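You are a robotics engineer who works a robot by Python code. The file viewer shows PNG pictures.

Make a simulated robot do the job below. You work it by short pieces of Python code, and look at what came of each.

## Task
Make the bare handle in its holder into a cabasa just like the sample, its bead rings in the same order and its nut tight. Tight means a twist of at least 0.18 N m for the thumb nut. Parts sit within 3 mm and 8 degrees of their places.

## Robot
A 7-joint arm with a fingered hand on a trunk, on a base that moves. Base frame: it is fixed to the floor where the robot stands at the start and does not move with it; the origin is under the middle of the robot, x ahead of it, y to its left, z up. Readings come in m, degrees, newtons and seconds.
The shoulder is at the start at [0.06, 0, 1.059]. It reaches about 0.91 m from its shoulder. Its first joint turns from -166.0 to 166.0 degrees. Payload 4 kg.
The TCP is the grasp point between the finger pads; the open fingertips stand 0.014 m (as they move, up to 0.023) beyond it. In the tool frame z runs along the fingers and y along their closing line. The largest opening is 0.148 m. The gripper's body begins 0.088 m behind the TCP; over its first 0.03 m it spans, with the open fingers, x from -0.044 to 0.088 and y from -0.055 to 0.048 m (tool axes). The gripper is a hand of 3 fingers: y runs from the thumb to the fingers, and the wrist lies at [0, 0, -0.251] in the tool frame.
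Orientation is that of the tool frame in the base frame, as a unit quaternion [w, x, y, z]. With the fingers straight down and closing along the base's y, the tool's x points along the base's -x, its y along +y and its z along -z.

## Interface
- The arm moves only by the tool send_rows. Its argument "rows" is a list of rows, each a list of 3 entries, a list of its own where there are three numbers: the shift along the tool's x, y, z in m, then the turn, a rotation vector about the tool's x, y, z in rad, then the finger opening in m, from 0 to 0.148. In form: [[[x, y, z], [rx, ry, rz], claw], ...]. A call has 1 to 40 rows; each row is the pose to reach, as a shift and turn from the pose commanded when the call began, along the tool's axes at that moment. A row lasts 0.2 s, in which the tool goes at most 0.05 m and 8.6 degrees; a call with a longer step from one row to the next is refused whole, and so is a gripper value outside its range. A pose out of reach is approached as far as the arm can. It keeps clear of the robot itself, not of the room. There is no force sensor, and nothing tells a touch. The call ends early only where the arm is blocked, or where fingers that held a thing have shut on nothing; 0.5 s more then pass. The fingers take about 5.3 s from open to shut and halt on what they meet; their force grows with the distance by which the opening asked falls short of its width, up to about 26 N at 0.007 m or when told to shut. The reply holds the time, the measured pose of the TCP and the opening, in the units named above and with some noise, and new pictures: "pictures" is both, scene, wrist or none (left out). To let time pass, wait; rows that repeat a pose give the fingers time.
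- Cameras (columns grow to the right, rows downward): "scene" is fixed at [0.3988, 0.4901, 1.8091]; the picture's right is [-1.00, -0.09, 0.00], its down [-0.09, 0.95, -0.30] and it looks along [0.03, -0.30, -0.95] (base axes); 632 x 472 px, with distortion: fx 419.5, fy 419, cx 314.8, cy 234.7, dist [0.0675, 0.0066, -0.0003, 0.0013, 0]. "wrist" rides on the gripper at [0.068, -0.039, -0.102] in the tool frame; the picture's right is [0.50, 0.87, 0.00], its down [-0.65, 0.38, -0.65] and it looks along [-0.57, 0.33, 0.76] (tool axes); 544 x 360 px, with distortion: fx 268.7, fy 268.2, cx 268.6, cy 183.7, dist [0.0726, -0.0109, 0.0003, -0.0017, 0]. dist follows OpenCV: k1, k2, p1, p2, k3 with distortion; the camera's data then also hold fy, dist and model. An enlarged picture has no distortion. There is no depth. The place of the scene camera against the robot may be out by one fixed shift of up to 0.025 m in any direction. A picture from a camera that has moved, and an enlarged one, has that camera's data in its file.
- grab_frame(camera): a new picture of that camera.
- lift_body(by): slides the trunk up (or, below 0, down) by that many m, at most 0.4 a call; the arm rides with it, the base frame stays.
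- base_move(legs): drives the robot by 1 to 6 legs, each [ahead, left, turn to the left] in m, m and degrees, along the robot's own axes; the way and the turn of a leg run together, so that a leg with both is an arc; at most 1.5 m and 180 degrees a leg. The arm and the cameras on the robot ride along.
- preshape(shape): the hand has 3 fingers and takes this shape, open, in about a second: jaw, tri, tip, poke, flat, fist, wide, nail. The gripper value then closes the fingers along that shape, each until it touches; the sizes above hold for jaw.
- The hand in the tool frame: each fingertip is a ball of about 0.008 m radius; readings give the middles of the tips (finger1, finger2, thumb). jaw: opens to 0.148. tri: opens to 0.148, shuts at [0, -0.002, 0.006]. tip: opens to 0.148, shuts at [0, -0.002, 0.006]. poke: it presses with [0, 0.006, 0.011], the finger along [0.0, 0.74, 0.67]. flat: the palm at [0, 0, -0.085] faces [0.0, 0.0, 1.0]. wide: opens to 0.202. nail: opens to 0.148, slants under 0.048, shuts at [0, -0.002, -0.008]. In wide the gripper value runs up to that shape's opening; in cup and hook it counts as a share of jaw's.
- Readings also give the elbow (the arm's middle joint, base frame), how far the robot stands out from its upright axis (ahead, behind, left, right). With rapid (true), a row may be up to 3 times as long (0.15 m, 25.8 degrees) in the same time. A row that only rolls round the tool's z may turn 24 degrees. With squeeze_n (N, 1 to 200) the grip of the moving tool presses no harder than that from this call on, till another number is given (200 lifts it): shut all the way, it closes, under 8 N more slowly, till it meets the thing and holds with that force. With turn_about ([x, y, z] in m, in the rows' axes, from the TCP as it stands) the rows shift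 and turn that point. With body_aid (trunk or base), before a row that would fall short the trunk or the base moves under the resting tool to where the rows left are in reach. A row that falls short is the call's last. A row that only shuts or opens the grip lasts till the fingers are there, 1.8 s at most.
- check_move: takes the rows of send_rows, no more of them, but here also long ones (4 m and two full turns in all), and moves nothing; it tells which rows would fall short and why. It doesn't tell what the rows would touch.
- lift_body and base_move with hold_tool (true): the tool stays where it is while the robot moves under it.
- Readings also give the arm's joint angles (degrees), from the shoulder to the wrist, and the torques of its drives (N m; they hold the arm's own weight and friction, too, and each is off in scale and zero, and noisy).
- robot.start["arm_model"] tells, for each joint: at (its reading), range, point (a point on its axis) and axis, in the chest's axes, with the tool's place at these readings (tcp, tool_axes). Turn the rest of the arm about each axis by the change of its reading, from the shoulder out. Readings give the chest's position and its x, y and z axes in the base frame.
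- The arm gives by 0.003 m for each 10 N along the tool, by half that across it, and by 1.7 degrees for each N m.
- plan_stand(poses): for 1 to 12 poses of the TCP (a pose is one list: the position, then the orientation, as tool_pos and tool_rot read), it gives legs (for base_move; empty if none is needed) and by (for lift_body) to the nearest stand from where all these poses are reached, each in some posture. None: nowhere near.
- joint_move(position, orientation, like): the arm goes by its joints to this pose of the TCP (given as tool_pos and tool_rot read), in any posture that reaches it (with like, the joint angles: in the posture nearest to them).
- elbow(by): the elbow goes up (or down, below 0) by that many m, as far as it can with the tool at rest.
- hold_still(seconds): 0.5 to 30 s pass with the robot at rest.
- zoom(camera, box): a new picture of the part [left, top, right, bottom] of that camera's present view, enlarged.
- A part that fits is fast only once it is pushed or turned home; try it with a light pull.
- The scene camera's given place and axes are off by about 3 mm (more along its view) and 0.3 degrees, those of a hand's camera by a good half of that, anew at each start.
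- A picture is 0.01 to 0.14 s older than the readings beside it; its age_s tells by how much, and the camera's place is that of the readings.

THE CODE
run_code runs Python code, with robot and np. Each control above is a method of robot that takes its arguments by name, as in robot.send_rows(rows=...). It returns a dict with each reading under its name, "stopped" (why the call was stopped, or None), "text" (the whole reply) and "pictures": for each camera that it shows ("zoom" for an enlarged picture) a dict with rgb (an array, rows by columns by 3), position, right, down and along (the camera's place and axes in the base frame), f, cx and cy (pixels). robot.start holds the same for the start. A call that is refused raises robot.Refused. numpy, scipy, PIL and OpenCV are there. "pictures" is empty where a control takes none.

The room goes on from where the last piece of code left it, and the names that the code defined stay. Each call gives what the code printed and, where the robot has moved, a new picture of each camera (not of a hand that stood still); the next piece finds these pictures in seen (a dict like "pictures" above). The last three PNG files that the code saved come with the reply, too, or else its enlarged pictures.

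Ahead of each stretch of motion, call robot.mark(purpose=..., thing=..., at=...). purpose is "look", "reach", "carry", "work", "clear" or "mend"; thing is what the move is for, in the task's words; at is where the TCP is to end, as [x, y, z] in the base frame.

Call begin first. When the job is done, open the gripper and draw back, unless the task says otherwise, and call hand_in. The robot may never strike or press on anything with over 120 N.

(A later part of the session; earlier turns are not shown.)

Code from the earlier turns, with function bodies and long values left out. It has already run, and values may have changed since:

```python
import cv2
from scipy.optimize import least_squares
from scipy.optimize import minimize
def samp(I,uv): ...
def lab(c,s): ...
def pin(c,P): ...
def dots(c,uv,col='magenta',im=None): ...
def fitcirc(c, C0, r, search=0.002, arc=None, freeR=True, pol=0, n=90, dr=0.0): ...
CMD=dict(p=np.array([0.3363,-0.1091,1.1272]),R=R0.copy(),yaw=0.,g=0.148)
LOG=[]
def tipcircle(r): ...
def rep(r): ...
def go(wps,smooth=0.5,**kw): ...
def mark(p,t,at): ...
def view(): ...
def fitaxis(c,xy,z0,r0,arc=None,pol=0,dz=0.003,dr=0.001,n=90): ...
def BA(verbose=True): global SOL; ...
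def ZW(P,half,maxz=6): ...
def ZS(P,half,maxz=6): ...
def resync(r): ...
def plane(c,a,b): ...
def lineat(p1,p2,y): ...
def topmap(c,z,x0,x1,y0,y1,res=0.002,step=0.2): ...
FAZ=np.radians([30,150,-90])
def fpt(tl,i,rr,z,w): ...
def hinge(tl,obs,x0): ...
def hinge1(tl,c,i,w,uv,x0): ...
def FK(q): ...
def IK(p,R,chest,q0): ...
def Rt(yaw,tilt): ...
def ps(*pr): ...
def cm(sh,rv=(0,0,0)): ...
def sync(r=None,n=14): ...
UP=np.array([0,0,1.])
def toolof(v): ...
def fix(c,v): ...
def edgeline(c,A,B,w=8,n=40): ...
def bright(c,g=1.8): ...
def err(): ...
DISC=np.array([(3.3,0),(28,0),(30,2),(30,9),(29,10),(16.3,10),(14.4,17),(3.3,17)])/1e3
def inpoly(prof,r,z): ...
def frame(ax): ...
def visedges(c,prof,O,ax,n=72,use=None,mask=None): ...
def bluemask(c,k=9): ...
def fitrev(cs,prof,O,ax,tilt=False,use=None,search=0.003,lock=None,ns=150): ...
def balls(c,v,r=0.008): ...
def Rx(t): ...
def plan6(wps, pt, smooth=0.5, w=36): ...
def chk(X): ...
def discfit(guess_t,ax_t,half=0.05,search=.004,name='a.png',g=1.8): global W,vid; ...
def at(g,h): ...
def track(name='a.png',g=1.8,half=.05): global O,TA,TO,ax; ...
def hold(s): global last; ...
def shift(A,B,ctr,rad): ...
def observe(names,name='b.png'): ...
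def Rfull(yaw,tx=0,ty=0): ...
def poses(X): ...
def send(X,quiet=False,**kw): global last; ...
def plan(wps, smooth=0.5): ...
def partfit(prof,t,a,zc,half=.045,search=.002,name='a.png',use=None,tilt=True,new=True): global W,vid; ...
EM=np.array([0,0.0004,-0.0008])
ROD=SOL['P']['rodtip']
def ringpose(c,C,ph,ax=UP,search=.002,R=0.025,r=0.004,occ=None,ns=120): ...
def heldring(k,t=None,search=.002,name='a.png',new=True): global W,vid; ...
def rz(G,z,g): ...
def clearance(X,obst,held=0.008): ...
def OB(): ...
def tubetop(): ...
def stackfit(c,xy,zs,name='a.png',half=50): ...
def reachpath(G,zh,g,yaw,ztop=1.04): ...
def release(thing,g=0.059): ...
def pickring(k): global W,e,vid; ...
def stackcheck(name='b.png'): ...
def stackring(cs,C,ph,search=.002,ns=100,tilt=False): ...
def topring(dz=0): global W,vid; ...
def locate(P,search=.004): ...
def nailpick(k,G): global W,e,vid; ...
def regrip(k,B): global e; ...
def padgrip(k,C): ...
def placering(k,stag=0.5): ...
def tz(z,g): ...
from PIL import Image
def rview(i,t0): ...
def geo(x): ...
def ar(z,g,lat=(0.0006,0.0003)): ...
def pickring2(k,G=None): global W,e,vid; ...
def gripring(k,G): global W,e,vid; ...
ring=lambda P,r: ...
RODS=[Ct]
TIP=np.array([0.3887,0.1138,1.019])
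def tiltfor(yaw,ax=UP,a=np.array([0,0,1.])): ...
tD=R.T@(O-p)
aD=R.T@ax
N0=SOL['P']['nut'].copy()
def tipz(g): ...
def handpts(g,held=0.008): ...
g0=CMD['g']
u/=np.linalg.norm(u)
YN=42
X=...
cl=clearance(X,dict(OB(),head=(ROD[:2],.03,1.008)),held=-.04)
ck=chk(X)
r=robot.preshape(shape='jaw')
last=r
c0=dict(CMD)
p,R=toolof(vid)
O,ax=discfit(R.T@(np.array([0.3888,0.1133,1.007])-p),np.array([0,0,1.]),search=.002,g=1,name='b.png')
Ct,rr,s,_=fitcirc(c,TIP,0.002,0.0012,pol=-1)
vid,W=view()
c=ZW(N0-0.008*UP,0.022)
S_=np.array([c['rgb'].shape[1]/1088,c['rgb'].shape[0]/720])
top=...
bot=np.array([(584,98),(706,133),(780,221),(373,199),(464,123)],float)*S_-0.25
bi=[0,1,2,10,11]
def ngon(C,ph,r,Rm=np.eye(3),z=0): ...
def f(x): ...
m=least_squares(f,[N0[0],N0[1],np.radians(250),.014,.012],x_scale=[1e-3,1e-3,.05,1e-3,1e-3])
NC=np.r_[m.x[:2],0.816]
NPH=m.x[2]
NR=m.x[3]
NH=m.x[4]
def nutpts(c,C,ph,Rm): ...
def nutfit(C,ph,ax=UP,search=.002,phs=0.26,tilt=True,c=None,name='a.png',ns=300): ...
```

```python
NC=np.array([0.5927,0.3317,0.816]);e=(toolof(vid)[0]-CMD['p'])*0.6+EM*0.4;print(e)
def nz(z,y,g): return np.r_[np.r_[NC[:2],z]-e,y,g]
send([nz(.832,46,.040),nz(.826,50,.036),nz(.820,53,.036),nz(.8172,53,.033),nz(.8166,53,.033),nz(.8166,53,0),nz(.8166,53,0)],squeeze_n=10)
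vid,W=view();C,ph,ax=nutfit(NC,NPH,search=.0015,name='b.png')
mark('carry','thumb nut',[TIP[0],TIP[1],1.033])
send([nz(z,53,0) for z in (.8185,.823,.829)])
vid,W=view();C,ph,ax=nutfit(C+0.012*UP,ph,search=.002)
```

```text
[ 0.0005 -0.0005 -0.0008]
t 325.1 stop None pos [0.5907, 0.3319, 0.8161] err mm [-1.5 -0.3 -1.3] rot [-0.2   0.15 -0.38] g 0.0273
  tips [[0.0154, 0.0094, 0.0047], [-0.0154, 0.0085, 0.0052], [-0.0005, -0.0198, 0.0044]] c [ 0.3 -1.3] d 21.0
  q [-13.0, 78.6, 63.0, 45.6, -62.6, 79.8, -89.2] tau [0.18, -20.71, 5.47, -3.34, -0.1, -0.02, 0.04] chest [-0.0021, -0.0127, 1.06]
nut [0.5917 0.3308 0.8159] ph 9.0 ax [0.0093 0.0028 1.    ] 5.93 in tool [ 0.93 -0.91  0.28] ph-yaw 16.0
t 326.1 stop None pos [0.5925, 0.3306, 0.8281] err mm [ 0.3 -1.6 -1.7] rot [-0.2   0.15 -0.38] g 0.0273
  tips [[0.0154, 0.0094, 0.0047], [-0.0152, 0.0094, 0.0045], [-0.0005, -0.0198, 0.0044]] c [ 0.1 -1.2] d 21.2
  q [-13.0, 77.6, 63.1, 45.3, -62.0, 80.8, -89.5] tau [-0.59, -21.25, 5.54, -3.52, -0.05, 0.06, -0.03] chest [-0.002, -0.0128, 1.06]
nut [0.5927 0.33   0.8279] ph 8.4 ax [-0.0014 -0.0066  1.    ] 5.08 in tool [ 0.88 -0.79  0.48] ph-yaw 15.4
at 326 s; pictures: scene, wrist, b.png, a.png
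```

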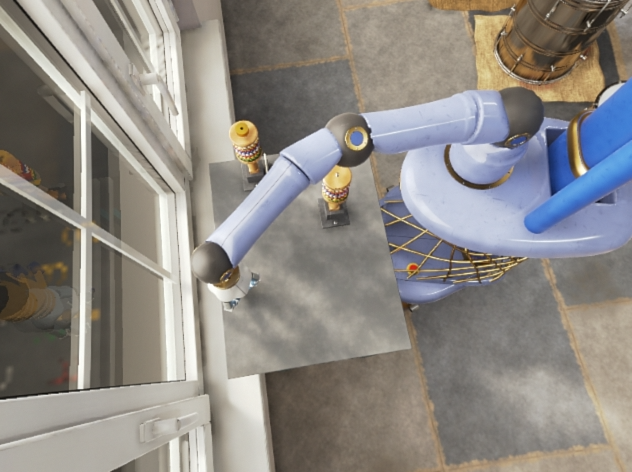

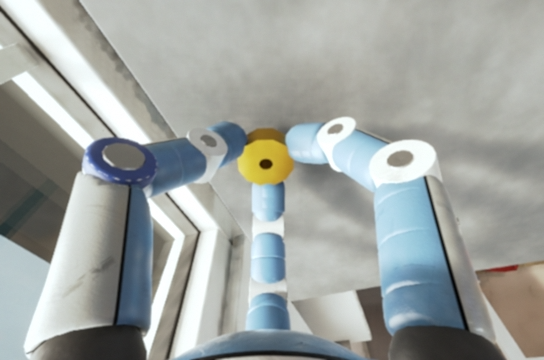

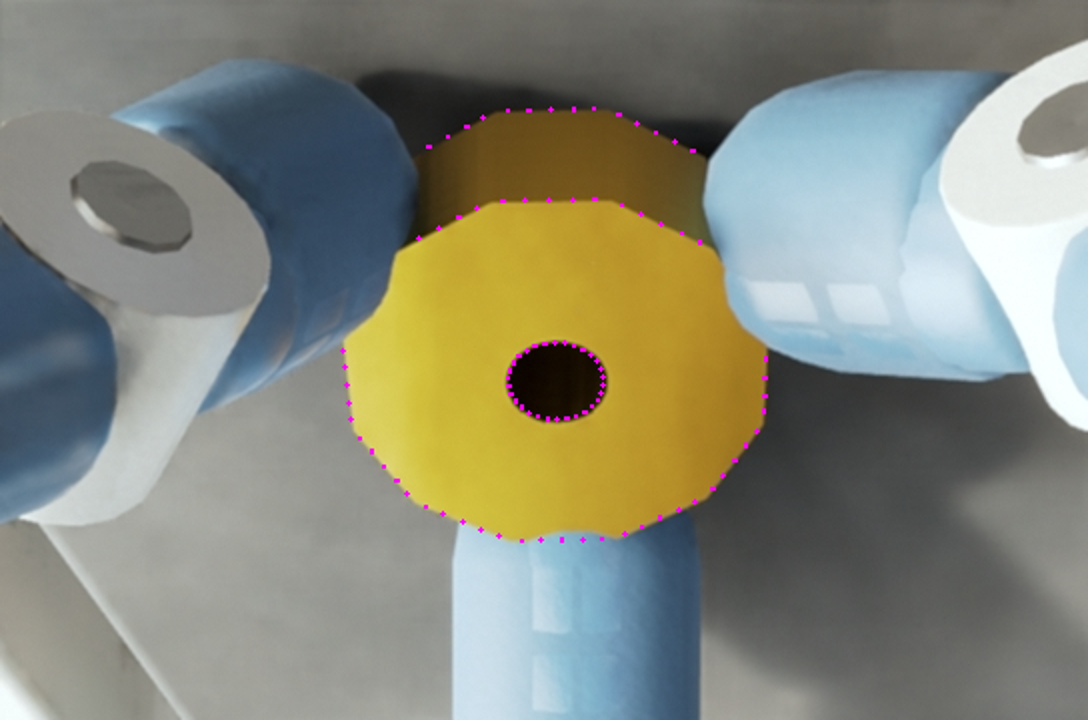

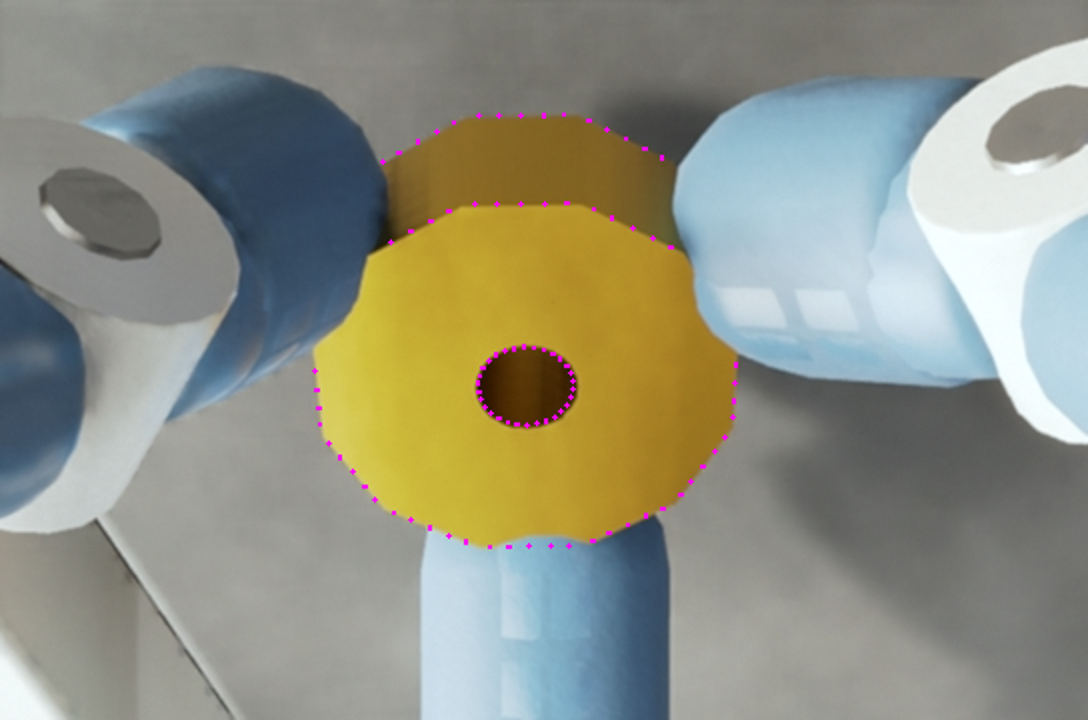

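```python
TIP=np.array([0.3888,0.1136,1.019])
p,R=toolof(vid);tN=R.T@(C-p);aN=R.T@(-ax);print(tN,aN);PHY=ph-np.radians(CMD['yaw'])
bN=tN+0.016*aN;Y0=95;ph_=TIP+0.004*UP-Rfull(Y0)@bN-EM
p=CMD['p'].copy();u=(ph_-p)[:2];u/=np.linalg.norm(u)
X=plan([(p+np.r_[0.02*u,0.022],None,None,0.08),(np.r_[ph_[:2]-0.125*u,0.985],80,None,0.14),(np.r_[ph_[:2]-0.075*u,1.058],Y0,None,0.14),(np.r_[ph_[:2],1.055],Y0,None,0.11),(ph_,Y0,None,0.04)],0.6)
cl=clearance(X[:-5],dict(OB(),head=(ROD[:2],.03,1.008)),held=0.016);ck=chk(X);print(cl,ck)
assert cl['head']>12 and cl['rod']>8 and cl['sample']>30 and ck==['every row is in reach']
send(X);print(last['text'])
vid,W=view();p,R=toolof(vid);C,ph,ax=nutfit(p+R@tN,PHY+np.radians(CMD['yaw']),search=.001,phs=.05)
DT=np.array([TIP[0],TIP[1],1.0074]);c=ZW(DT,0.045)
O,axd,s,ims=fitrev([c],DISC,DT,-UP,search=.002,lock=np.array([1,1,0]));print('disc',O,s,'nut bottom - axis',(C-0.016*ax-np.r_[O[:2],1.019])*1e3);ims[0].resize((1088,720)).save('b.png')
```

```text
[ 0.0009 -0.0008  0.0005] [-0.0107  0.0036  0.9999]
{'rod': np.float64(24.0), 'head': np.float64(25.1), 'sample': np.float64(93.8)} ['every row is in reach']
t 330.6 stop None pos [0.3886, 0.1152, 1.0418] err mm [0.6 1.4 1.5] rot [ 0.16  0.01 -0.38] g 0.0273
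  tips [[0.0162, 0.0097, 0.0049], [-0.0159, 0.0088, 0.0046], [-0.0005, -0.0198, 0.0044]] c [ 0.4 -0.9] d 21.9
  q [49.4, 49.2, 106.4, 113.5, -46.7, 86.3, -115.9] tau [-0.44, -8.88, 6.19, -4.24, -0.19, -0.08, 0.07] chest [-0.001, -0.0124, 1.06]
time: 330.6
tool_pos: [0.3886, 0.1152, 1.0418]
tool_rot: [-0.001, 0.735, -0.678, -0.001]
grip_width: 0.0273
shape: jaw
fingertips: [[0.0162, 0.0097, 0.0049], [-0.0159, 0.0088, 0.0046], [-0.0005, -0.0198, 0.0044]]
joint angles: [49.4, 49.2, 106.4, 113.5, -46.7, 86.3, -115.9]
joint torques: [-0.44, -8.88, 6.19, -4.24, -0.19, -0.08, 0.07]
elbow: [0.2484, -0.1798, 1.2874]
joints allow a turn about the tool's z of: [330.0, -70.0]
trunk travel left (down, up): [-0.494, 0.096]
robot x, y, heading: [0.0013, -0.0131, 0.1]
stands out: [0.456, 0.293, 0.335, 0.282]
chest position: [-0.001, -0.0124, 1.06]
chest axes: [[1.0, 0.0014, -0.0001], [-0.0014, 1.0, 0.0], [0.0001, 0.0, 1.0]]
nut [0.3895 0.1147 1.0409] ph 19.6 ax [ 0.0092 -0.0041  0.9999] 4.08 in tool [ 0.63 -0.75  0.63] ph-yaw 14.6
disc [0.3873 0.1134 1.0074] 2.46 nut bottom - axis [2.0433 1.337  5.932 ]
at 331 s; pictures: scene, wrist, a.png, b.png
```

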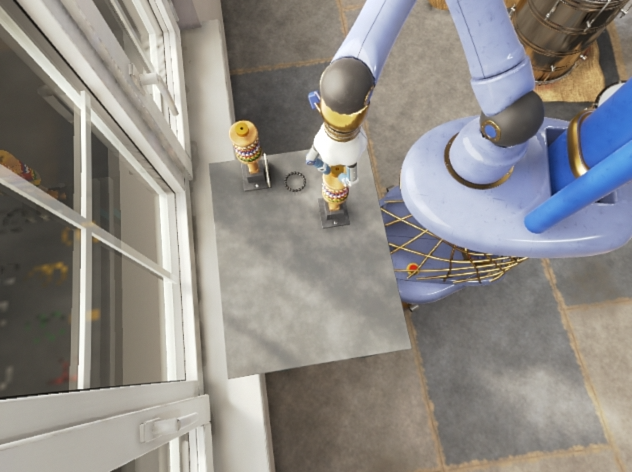

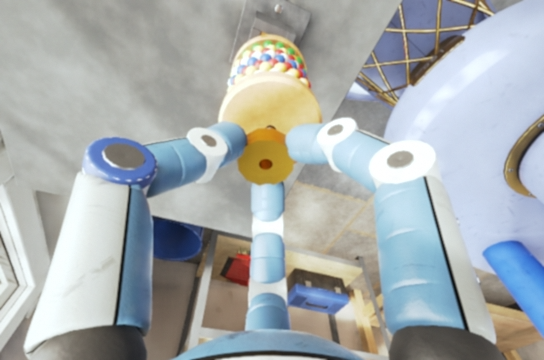

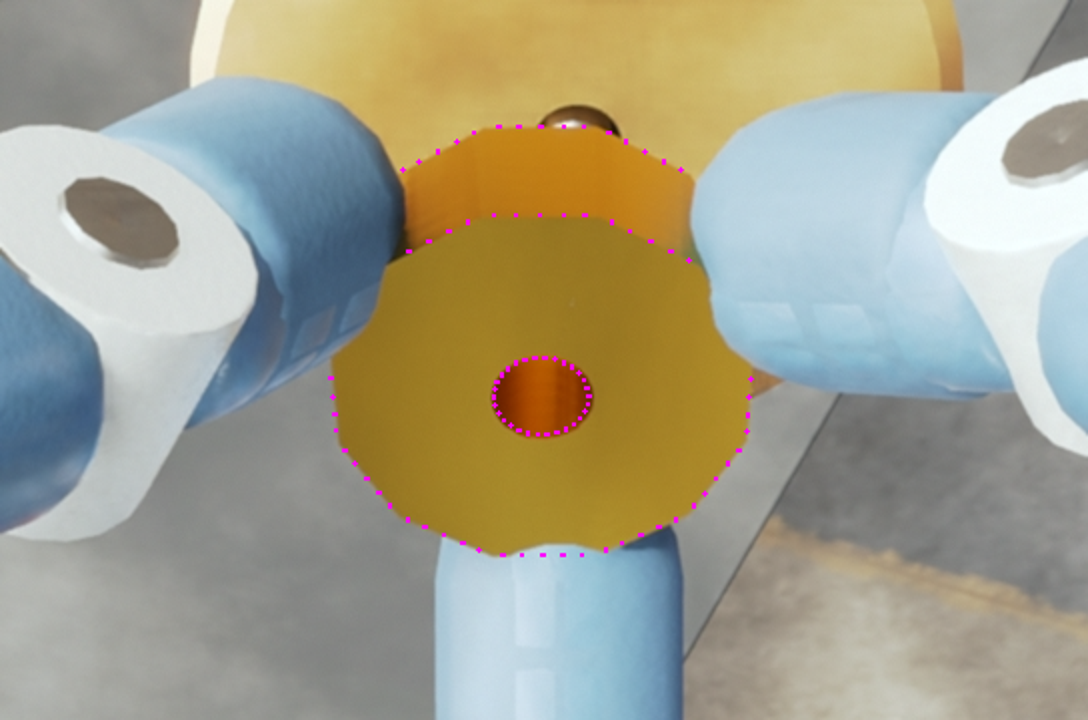

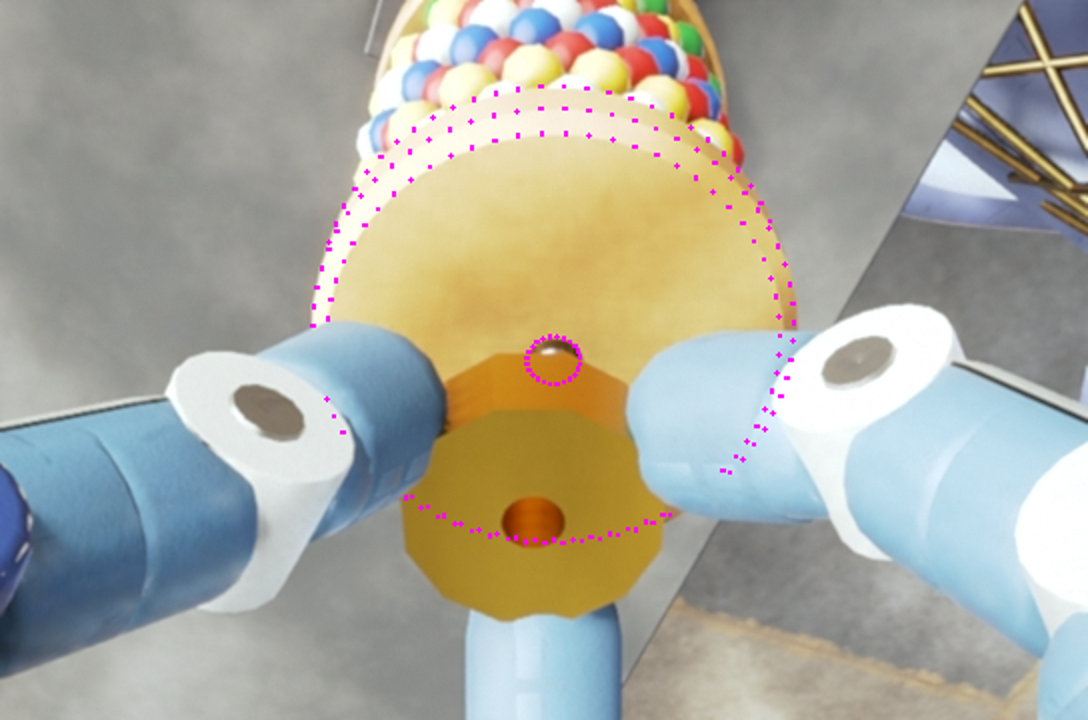

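```python
def axisfit(z=1.0076,name='b.png'):
    P=np.array([0.3883,0.1135,z]);c=ZW(P,0.042)
    C1,r1,s1,e1=fitcirc(c,P,0.028,0.0025,arc=(0,68),freeR=False);C2,r2,s2,e2=fitcirc(c,C1-0.002*UP,0.030,0.0005,arc=(0,68),freeR=False);C3,r3,s3,e3=fitcirc(c,C1-0.009*UP,0.030,0.0005,arc=(0,55),freeR=False)
    print('axis',C1[:2],C2[:2],C3[:2],np.round([s1,s2,s3],1))
    if name: dots(c,np.r_[e1,e2,e3]).resize((1088,720)).save(name)
    return np.median([C1,C2,C3],0)[:2]
a=axisfit();d=a-(C-0.016*ax)[:2];print(d*1e3)
assert np.linalg.norm(d+[0.002,0.0013])<0.001
p0=CMD['p'].copy();p1=p0+np.r_[0.75*d,-0.003]
send([np.r_[p0+(p1-p0)*[.7,.7,.4],Y0,0],np.r_[p1,Y0,0]])
vid,W=view();p,R=toolof(vid);C,ph,ax=nutfit(p+R@tN,PHY+np.radians(CMD['yaw']),search=.001,phs=.05)
a=axisfit();d=a-(C-0.016*ax)[:2];print(d*1e3,'gap',(C[2]-0.016-1.019)*1e3)
```

```text
axis [0.3872 0.1134] [0.3874 0.1133] [0.3873 0.1134] [2.9 2.8 3.6]
[-2.0659 -1.3476]
t 331.5 stop None pos [0.3861, 0.112, 1.0364] err mm [-0.4 -0.8 -0.9] rot [ 0.    0.   -0.38] g 0.0273
  tips [[0.0158, 0.0101, 0.0059], [-0.0159, 0.0088, 0.0046], [-0.0005, -0.0198, 0.0044]] c [ 0.4 -0.9] d 21.9
  q [49.8, 49.4, 106.4, 114.4, -46.9, 85.8, -115.6] tau [0.83, -8.94, 6.35, -4.47, -0.22, -0.04, -0.02] chest [-0.001, -0.0123, 1.06]
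nut [0.3872 0.1117 1.0357] ph 19.9 ax [ 0.0074 -0.0036  1.    ] 4.24 in tool [ 0.66 -0.78  0.58] ph-yaw 14.9
axis [0.3873 0.1113] [0.3875 0.1113] [0.3873 0.1112] [3.  3.  3.4]
[ 0.292  -0.4516] gap 0.7198467204818648
at 331 s; pictures: scene, wrist, a.png, b.png
```

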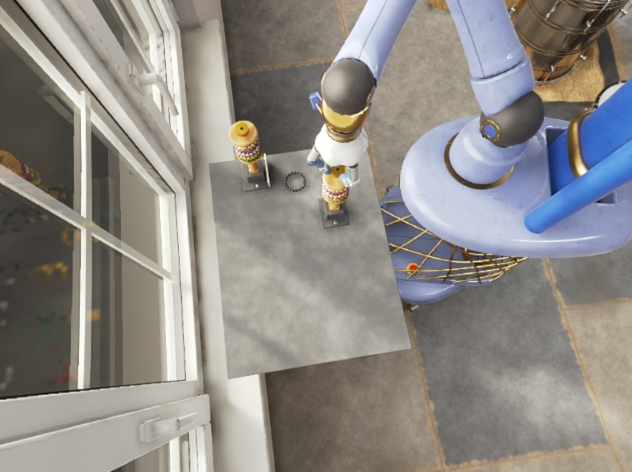

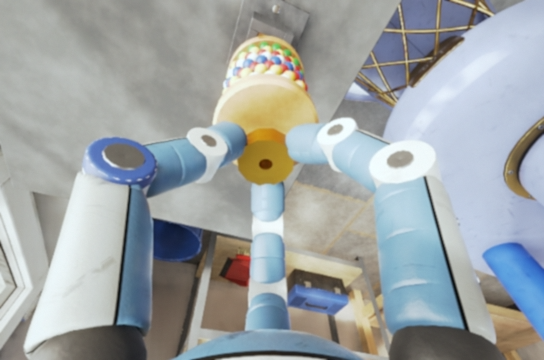

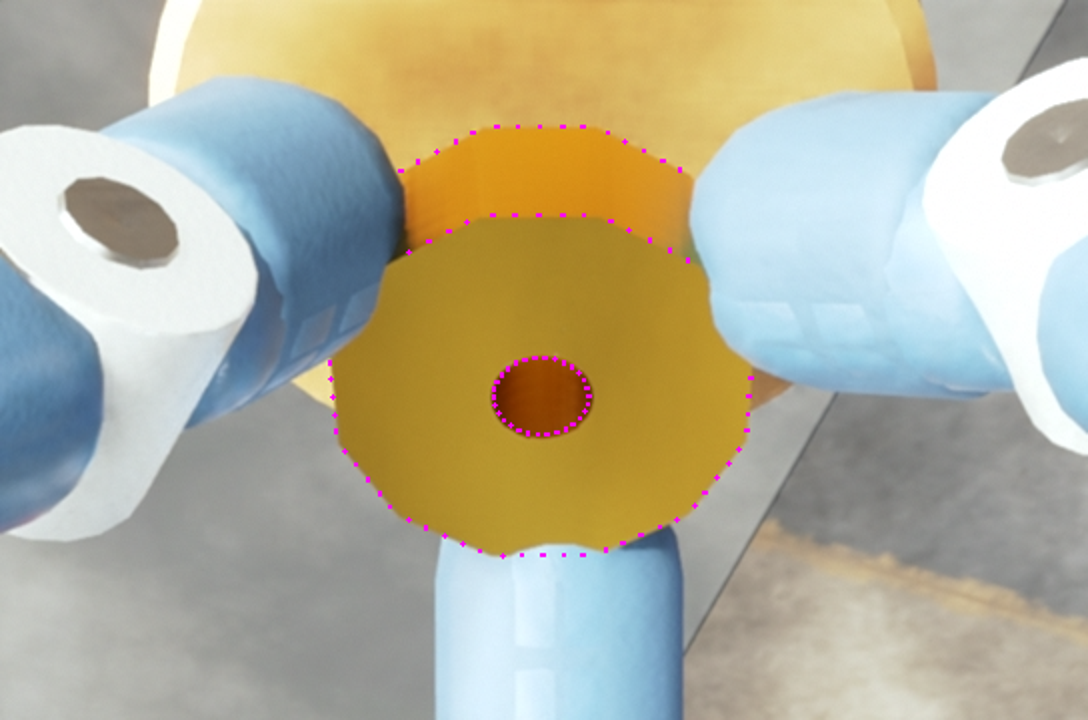

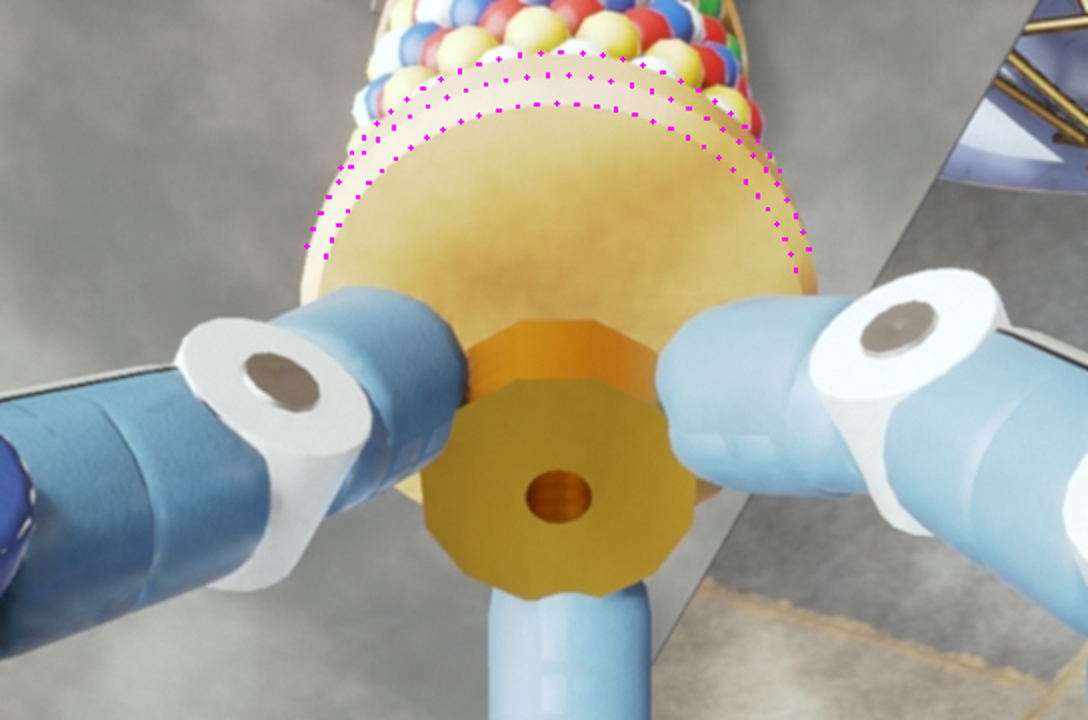

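```python
def nutstate(name='a.png',phs=.12,search=.002):
    global vid,W,C,ph,ax,tN,PHY
    vid,W=view();p,R=toolof(vid);C,ph,ax=nutfit(p+R@tN,PHY+np.radians(CMD['yaw']),search=search,phs=phs,name=name);tN=R.T@(C-p);PHY=ph-np.radians(CMD['yaw'])
    a=axisfit();d=a-(C-0.016*ax)[:2];print('axis - nut bottom',d*1e3,'bottom over tip',round((C[2]-0.016-1.019)*1e3,2),'over disc',round((C[2]-0.016-1.0076)*1e3,2))
p0=CMD['p'].copy()
send([np.r_[p0+[0.0002,0,-z],Y0,0] for z in (.001,.002,.003,.004,.0048)])
nutstate()
```

```text
t 332.8 stop None pos [0.3856, 0.1133, 1.0324] err mm [-1.1  0.5 -0.1] rot [ 0.08  0.08 -0.38] g 0.0273
  tips [[0.0158, 0.0101, 0.0059], [-0.0159, 0.0088, 0.0046], [-0.0005, -0.0198, 0.0044]] c [ 0.4 -0.9] d 21.9
  q [49.8, 49.6, 106.0, 114.8, -47.2, 85.3, -115.5] tau [-0.47, -8.8, 6.31, -4.4, -0.16, -0.09, 0.05] chest [-0.001, -0.0124, 1.06]
nut [0.3868 0.1129 1.0321] ph 20.8 ax [0.0054 0.001  1.    ] 4.51 in tool [ 0.76 -0.9   0.41] ph-yaw 15.8
axis [0.3865 0.113 ] [0.3867 0.1129] [0.3866 0.113 ] [3.2 3.  3.5]
axis - nut bottom [-0.1025  0.0557] bottom over tip -2.87 over disc 8.53
at 333 s; pictures: scene, wrist, a.png, b.png
```

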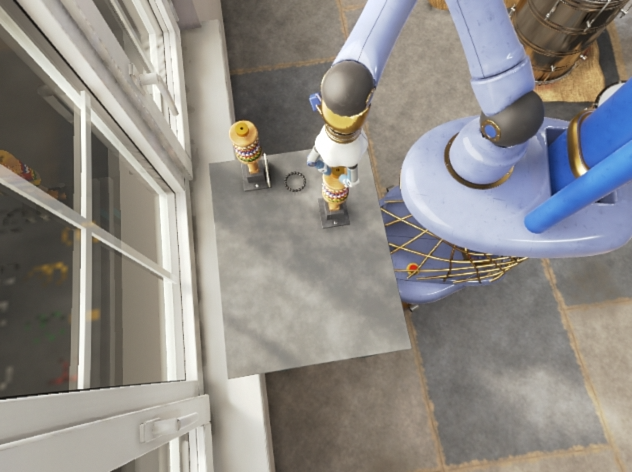

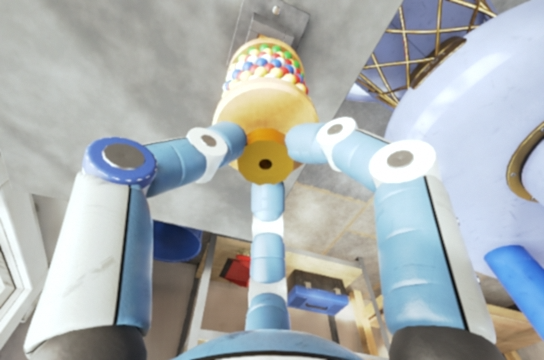

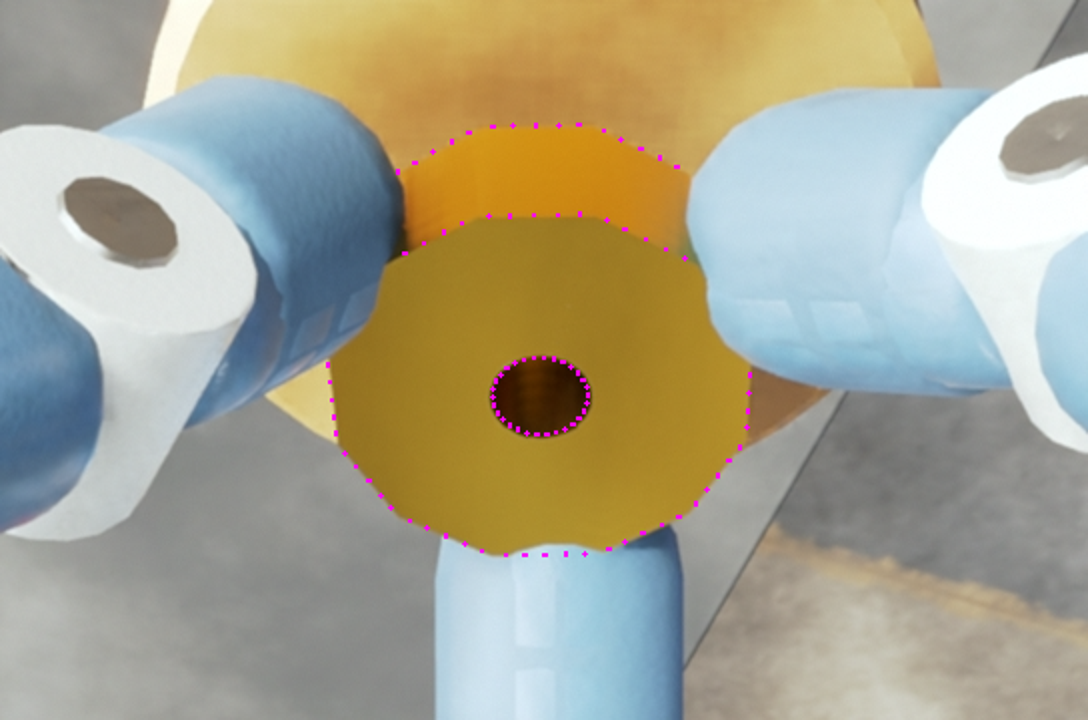

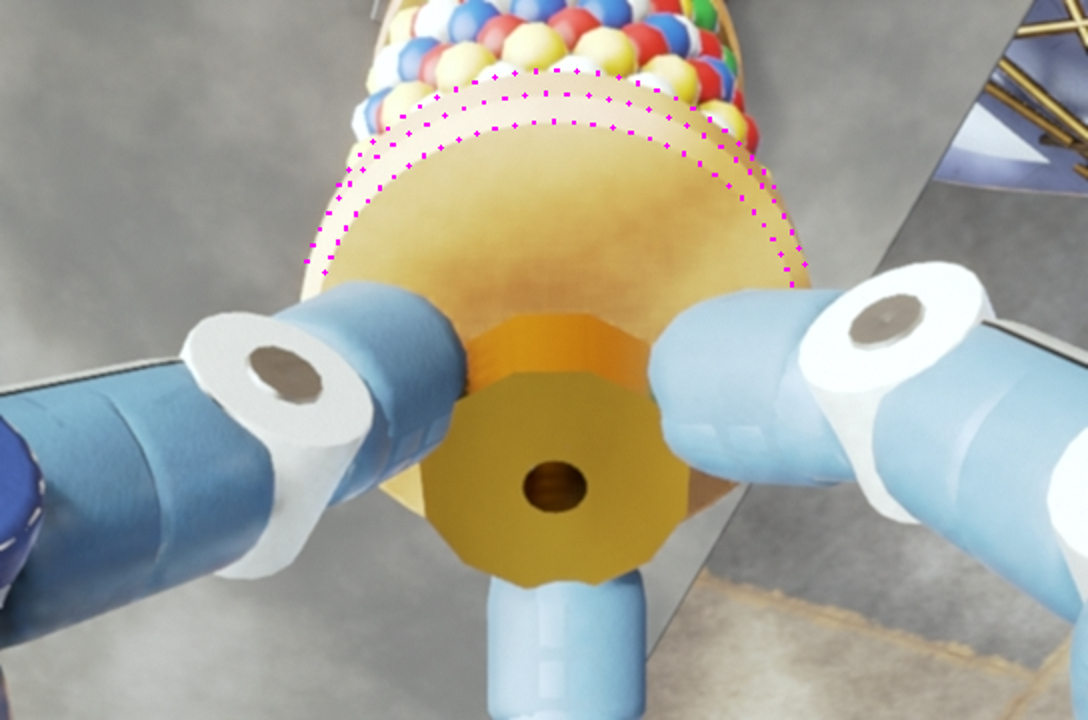

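```python
p0=CMD['p'].copy()
send([np.r_[p0+[0,0,-z],Y0,0] for z in (.001,.002,.003)])
nutstate()
```

```text
t 333.5 stop None pos [0.3873, 0.1131, 1.0294] err mm [ 0.6  0.3 -0.1] rot [ 0.08  0.08 -0.38] g 0.0273
  tips [[0.0158, 0.0101, 0.0059], [-0.0159, 0.0088, 0.0046], [-0.0005, -0.0198, 0.0044]] c [ 0.4 -0.9] d 21.9
  q [49.7, 49.8, 105.6, 115.2, -47.5, 84.8, -115.4] tau [0.02, -9.13, 6.41, -4.47, -0.16, -0.04, 0.02] chest [-0.001, -0.0124, 1.06]
nut [0.3881 0.1125 1.0292] ph 20.7 ax [0.0072 0.0038 1.    ] 4.36 in tool [ 0.85 -0.95  0.25] ph-yaw 15.7
axis [0.3875 0.1124] [0.3877 0.1124] [0.3877 0.1126] [3.2 2.9 3.6]
axis - nut bottom [-0.2916  0.0338] bottom over tip -5.83 over disc 5.57
at 334 s; pictures: scene, wrist, a.png, b.png
```

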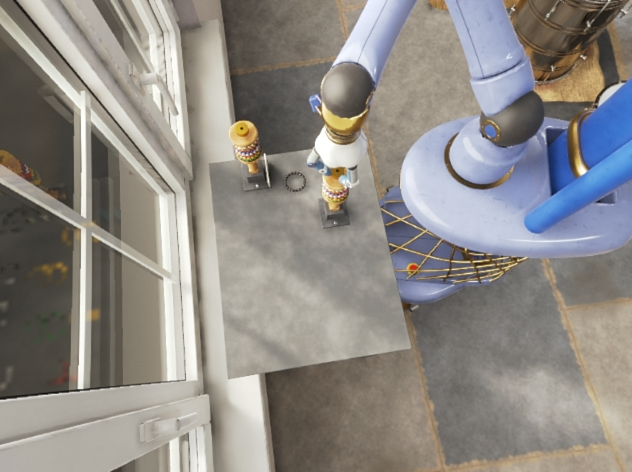

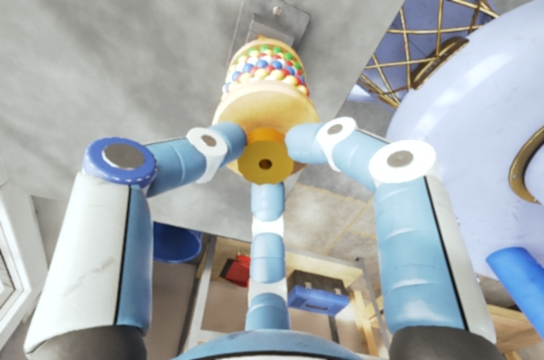

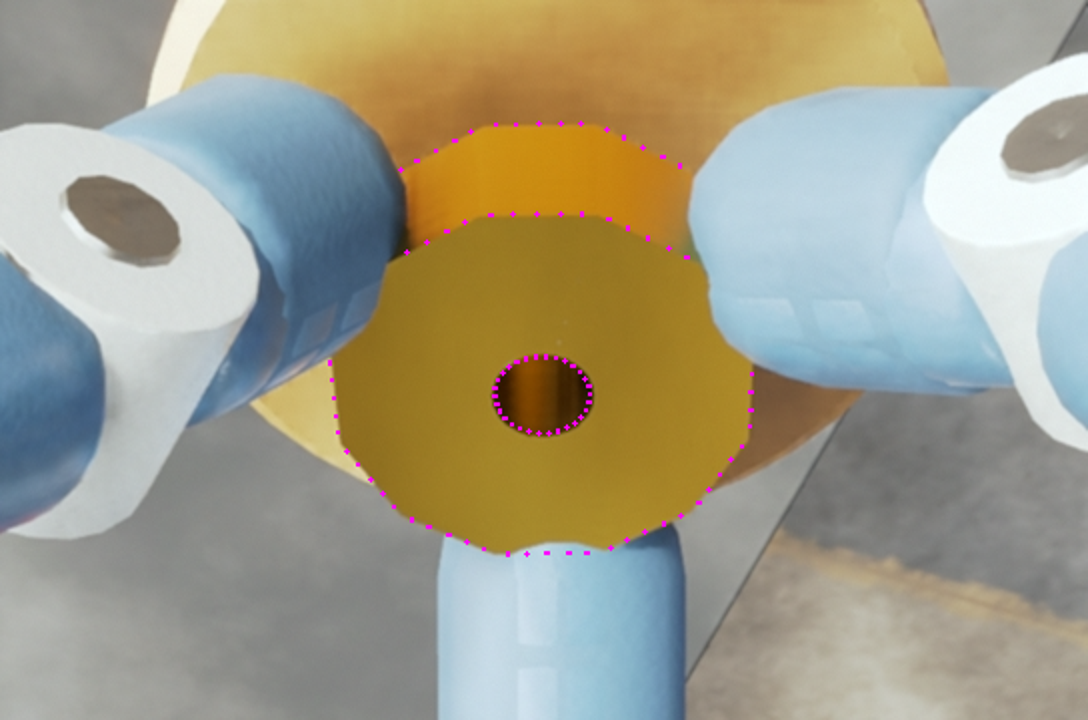

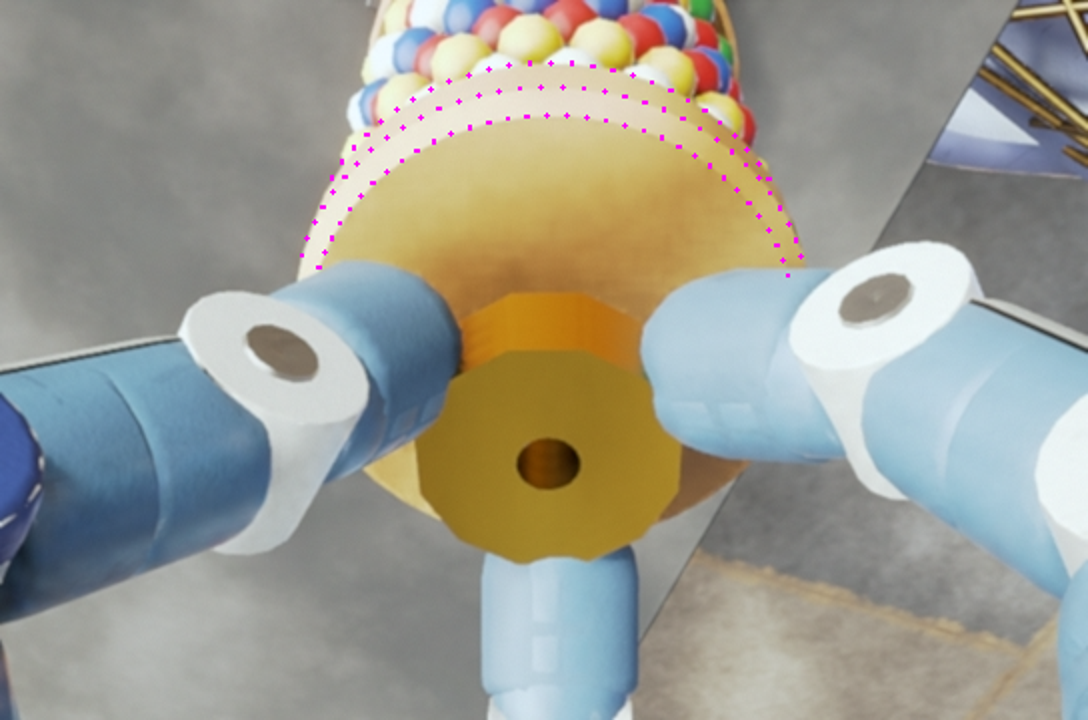

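```python
p0=CMD['p'].copy()
send([np.r_[p0+[0,0,-z],Y0,0] for z in (.0012,.0024,.0035)])
nutstate()
```

```text
t 334.4 stop None pos [0.3856, 0.113, 1.0269] err mm [-1.1  0.2  0.9] rot [ 0.16  0.01 -0.38] g 0.0277
  tips [[0.0163, 0.0089, 0.0034], [-0.0159, 0.0088, 0.0046], [-0.0005, -0.0198, 0.0044]] c [ 0.2 -1. ] d 21.7
  q [49.7, 49.9, 105.4, 115.6, -47.7, 84.5, -115.2] tau [0.23, -9.13, 5.23, -3.5, -0.16, 0.1, 0.06] chest [-0.0013, -0.0124, 1.0601]
nut [0.3868 0.1123 1.0275] ph 20.0 ax [0.003  0.0071 1.    ] 4.76 in tool [ 0.71 -0.98 -0.55] ph-yaw 15.0
axis [0.3867 0.1119] [0.3869 0.1118] [0.3867 0.112 ] [3.3 2.9 3.4]
axis - nut bottom [-0.0281 -0.3112] bottom over tip -7.49 over disc 3.91
at 334 s; pictures: scene, wrist, a.png, b.png
```

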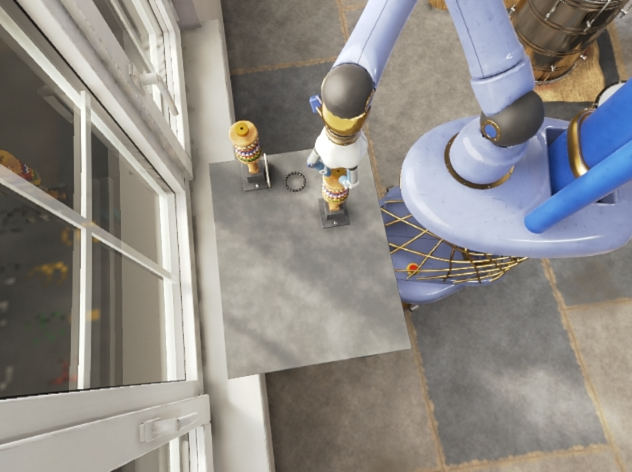

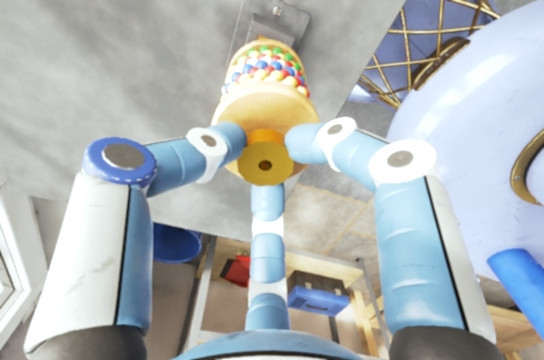

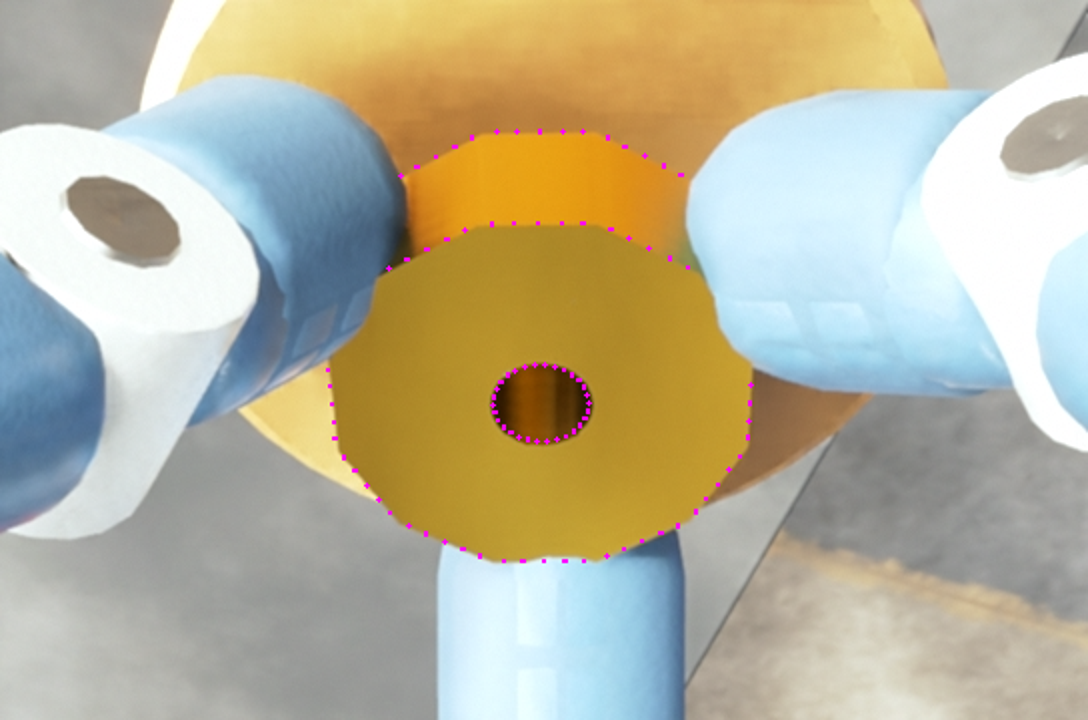

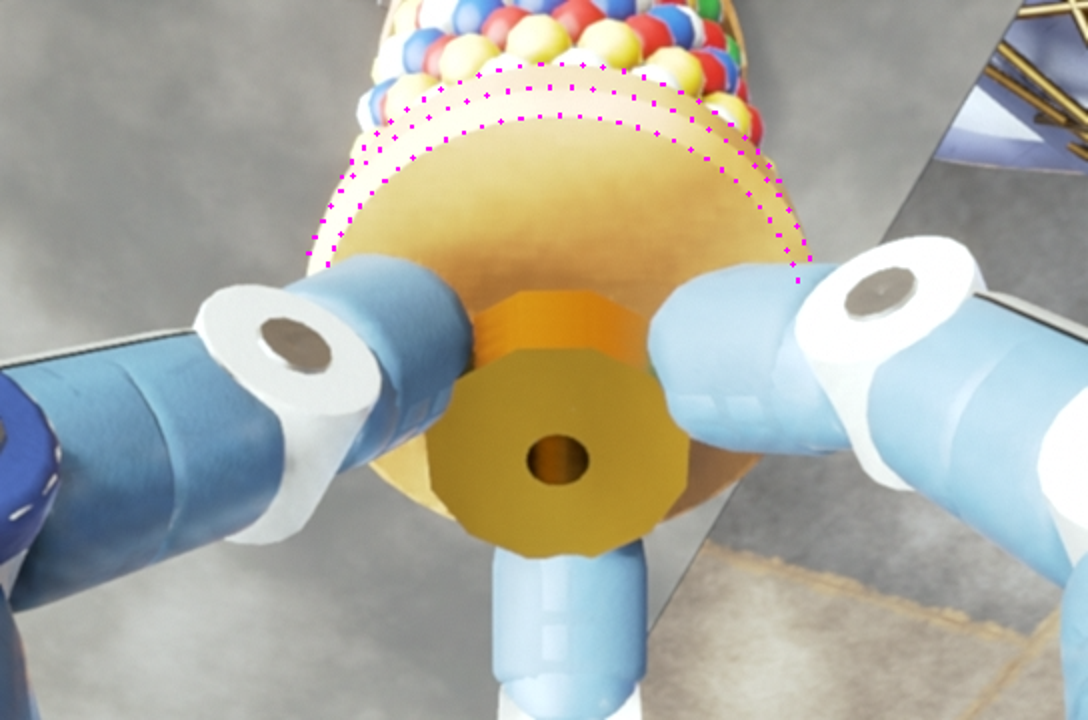

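```python
tA=np.array([0.0005,-0.00095,0]);AXC=(CMD['p']+CMD['R']@tA)[:2];print(AXC);AXC=(AXC+[0.3880,0.1127])/2
def nrow(yaw,z,g): return np.r_[np.r_[AXC,z]-Rfull(yaw)@tA,yaw,g]
def stroke(dyaw,dz,g,step=22):
    n=max(2,int(np.ceil(abs(dyaw)/step))+1);w=np.ones(n);w[0]=w[-1]=.5;f=np.cumsum(w)/w.sum()
    return np.array([nrow(CMD['yaw']+dyaw*x,CMD['p'][2]+dz*x,g) for x in f])
mark('work','thumb nut',[AXC[0],AXC[1],1.023])
print(chk(stroke(-270,-0.001,0)))
send(stroke(-120,-0.0005,0,step=16))
nutstate(phs=.26)
```

```text
[0.3876 0.1124]
['would fall short: row 10, 11, 12, 13, 14 (row 10: joint 6, 7 at its end (1 is at the shoulder); short by 0.003 m and 86.0 degrees; another posture of the arm reaches the last pose; with body_aid the robot looks for a place from which the rows are in reach)']
t 336.6 stop None pos [0.3891, 0.1131, 1.0278] err mm [ 0.4 -0.1  2.3] rot [-0.02 -0.11  0.18] g 0.0275
  tips [[0.0163, 0.0089, 0.0034], [-0.0159, 0.0088, 0.0046], [-0.0005, -0.0198, 0.0044]] c [ 0.2 -1. ] d 21.7
  q [56.5, 17.4, 88.7, 115.2, -19.3, 65.5, -24.7] tau [0.6, -4.19, 2.57, -4.66, -0.14, 0.01, 0.06] chest [-0.0013, -0.0122, 1.0596]
nut [0.3881 0.1126 1.0285] ph 21.7 ax [ 0.0005 -0.0087  1.    ] 5.61 in tool [ 0.88 -0.95 -0.72] ph-yaw 16.7
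axis [0.3886 0.1122] [0.3886 0.1122] [0.3887 0.1123] [2.2 2.7 5. ]
axis - nut bottom [ 0.565  -0.5035] bottom over tip -6.46 over disc 4.94
at 337 s; pictures: scene, wrist, a.png, b.png
```

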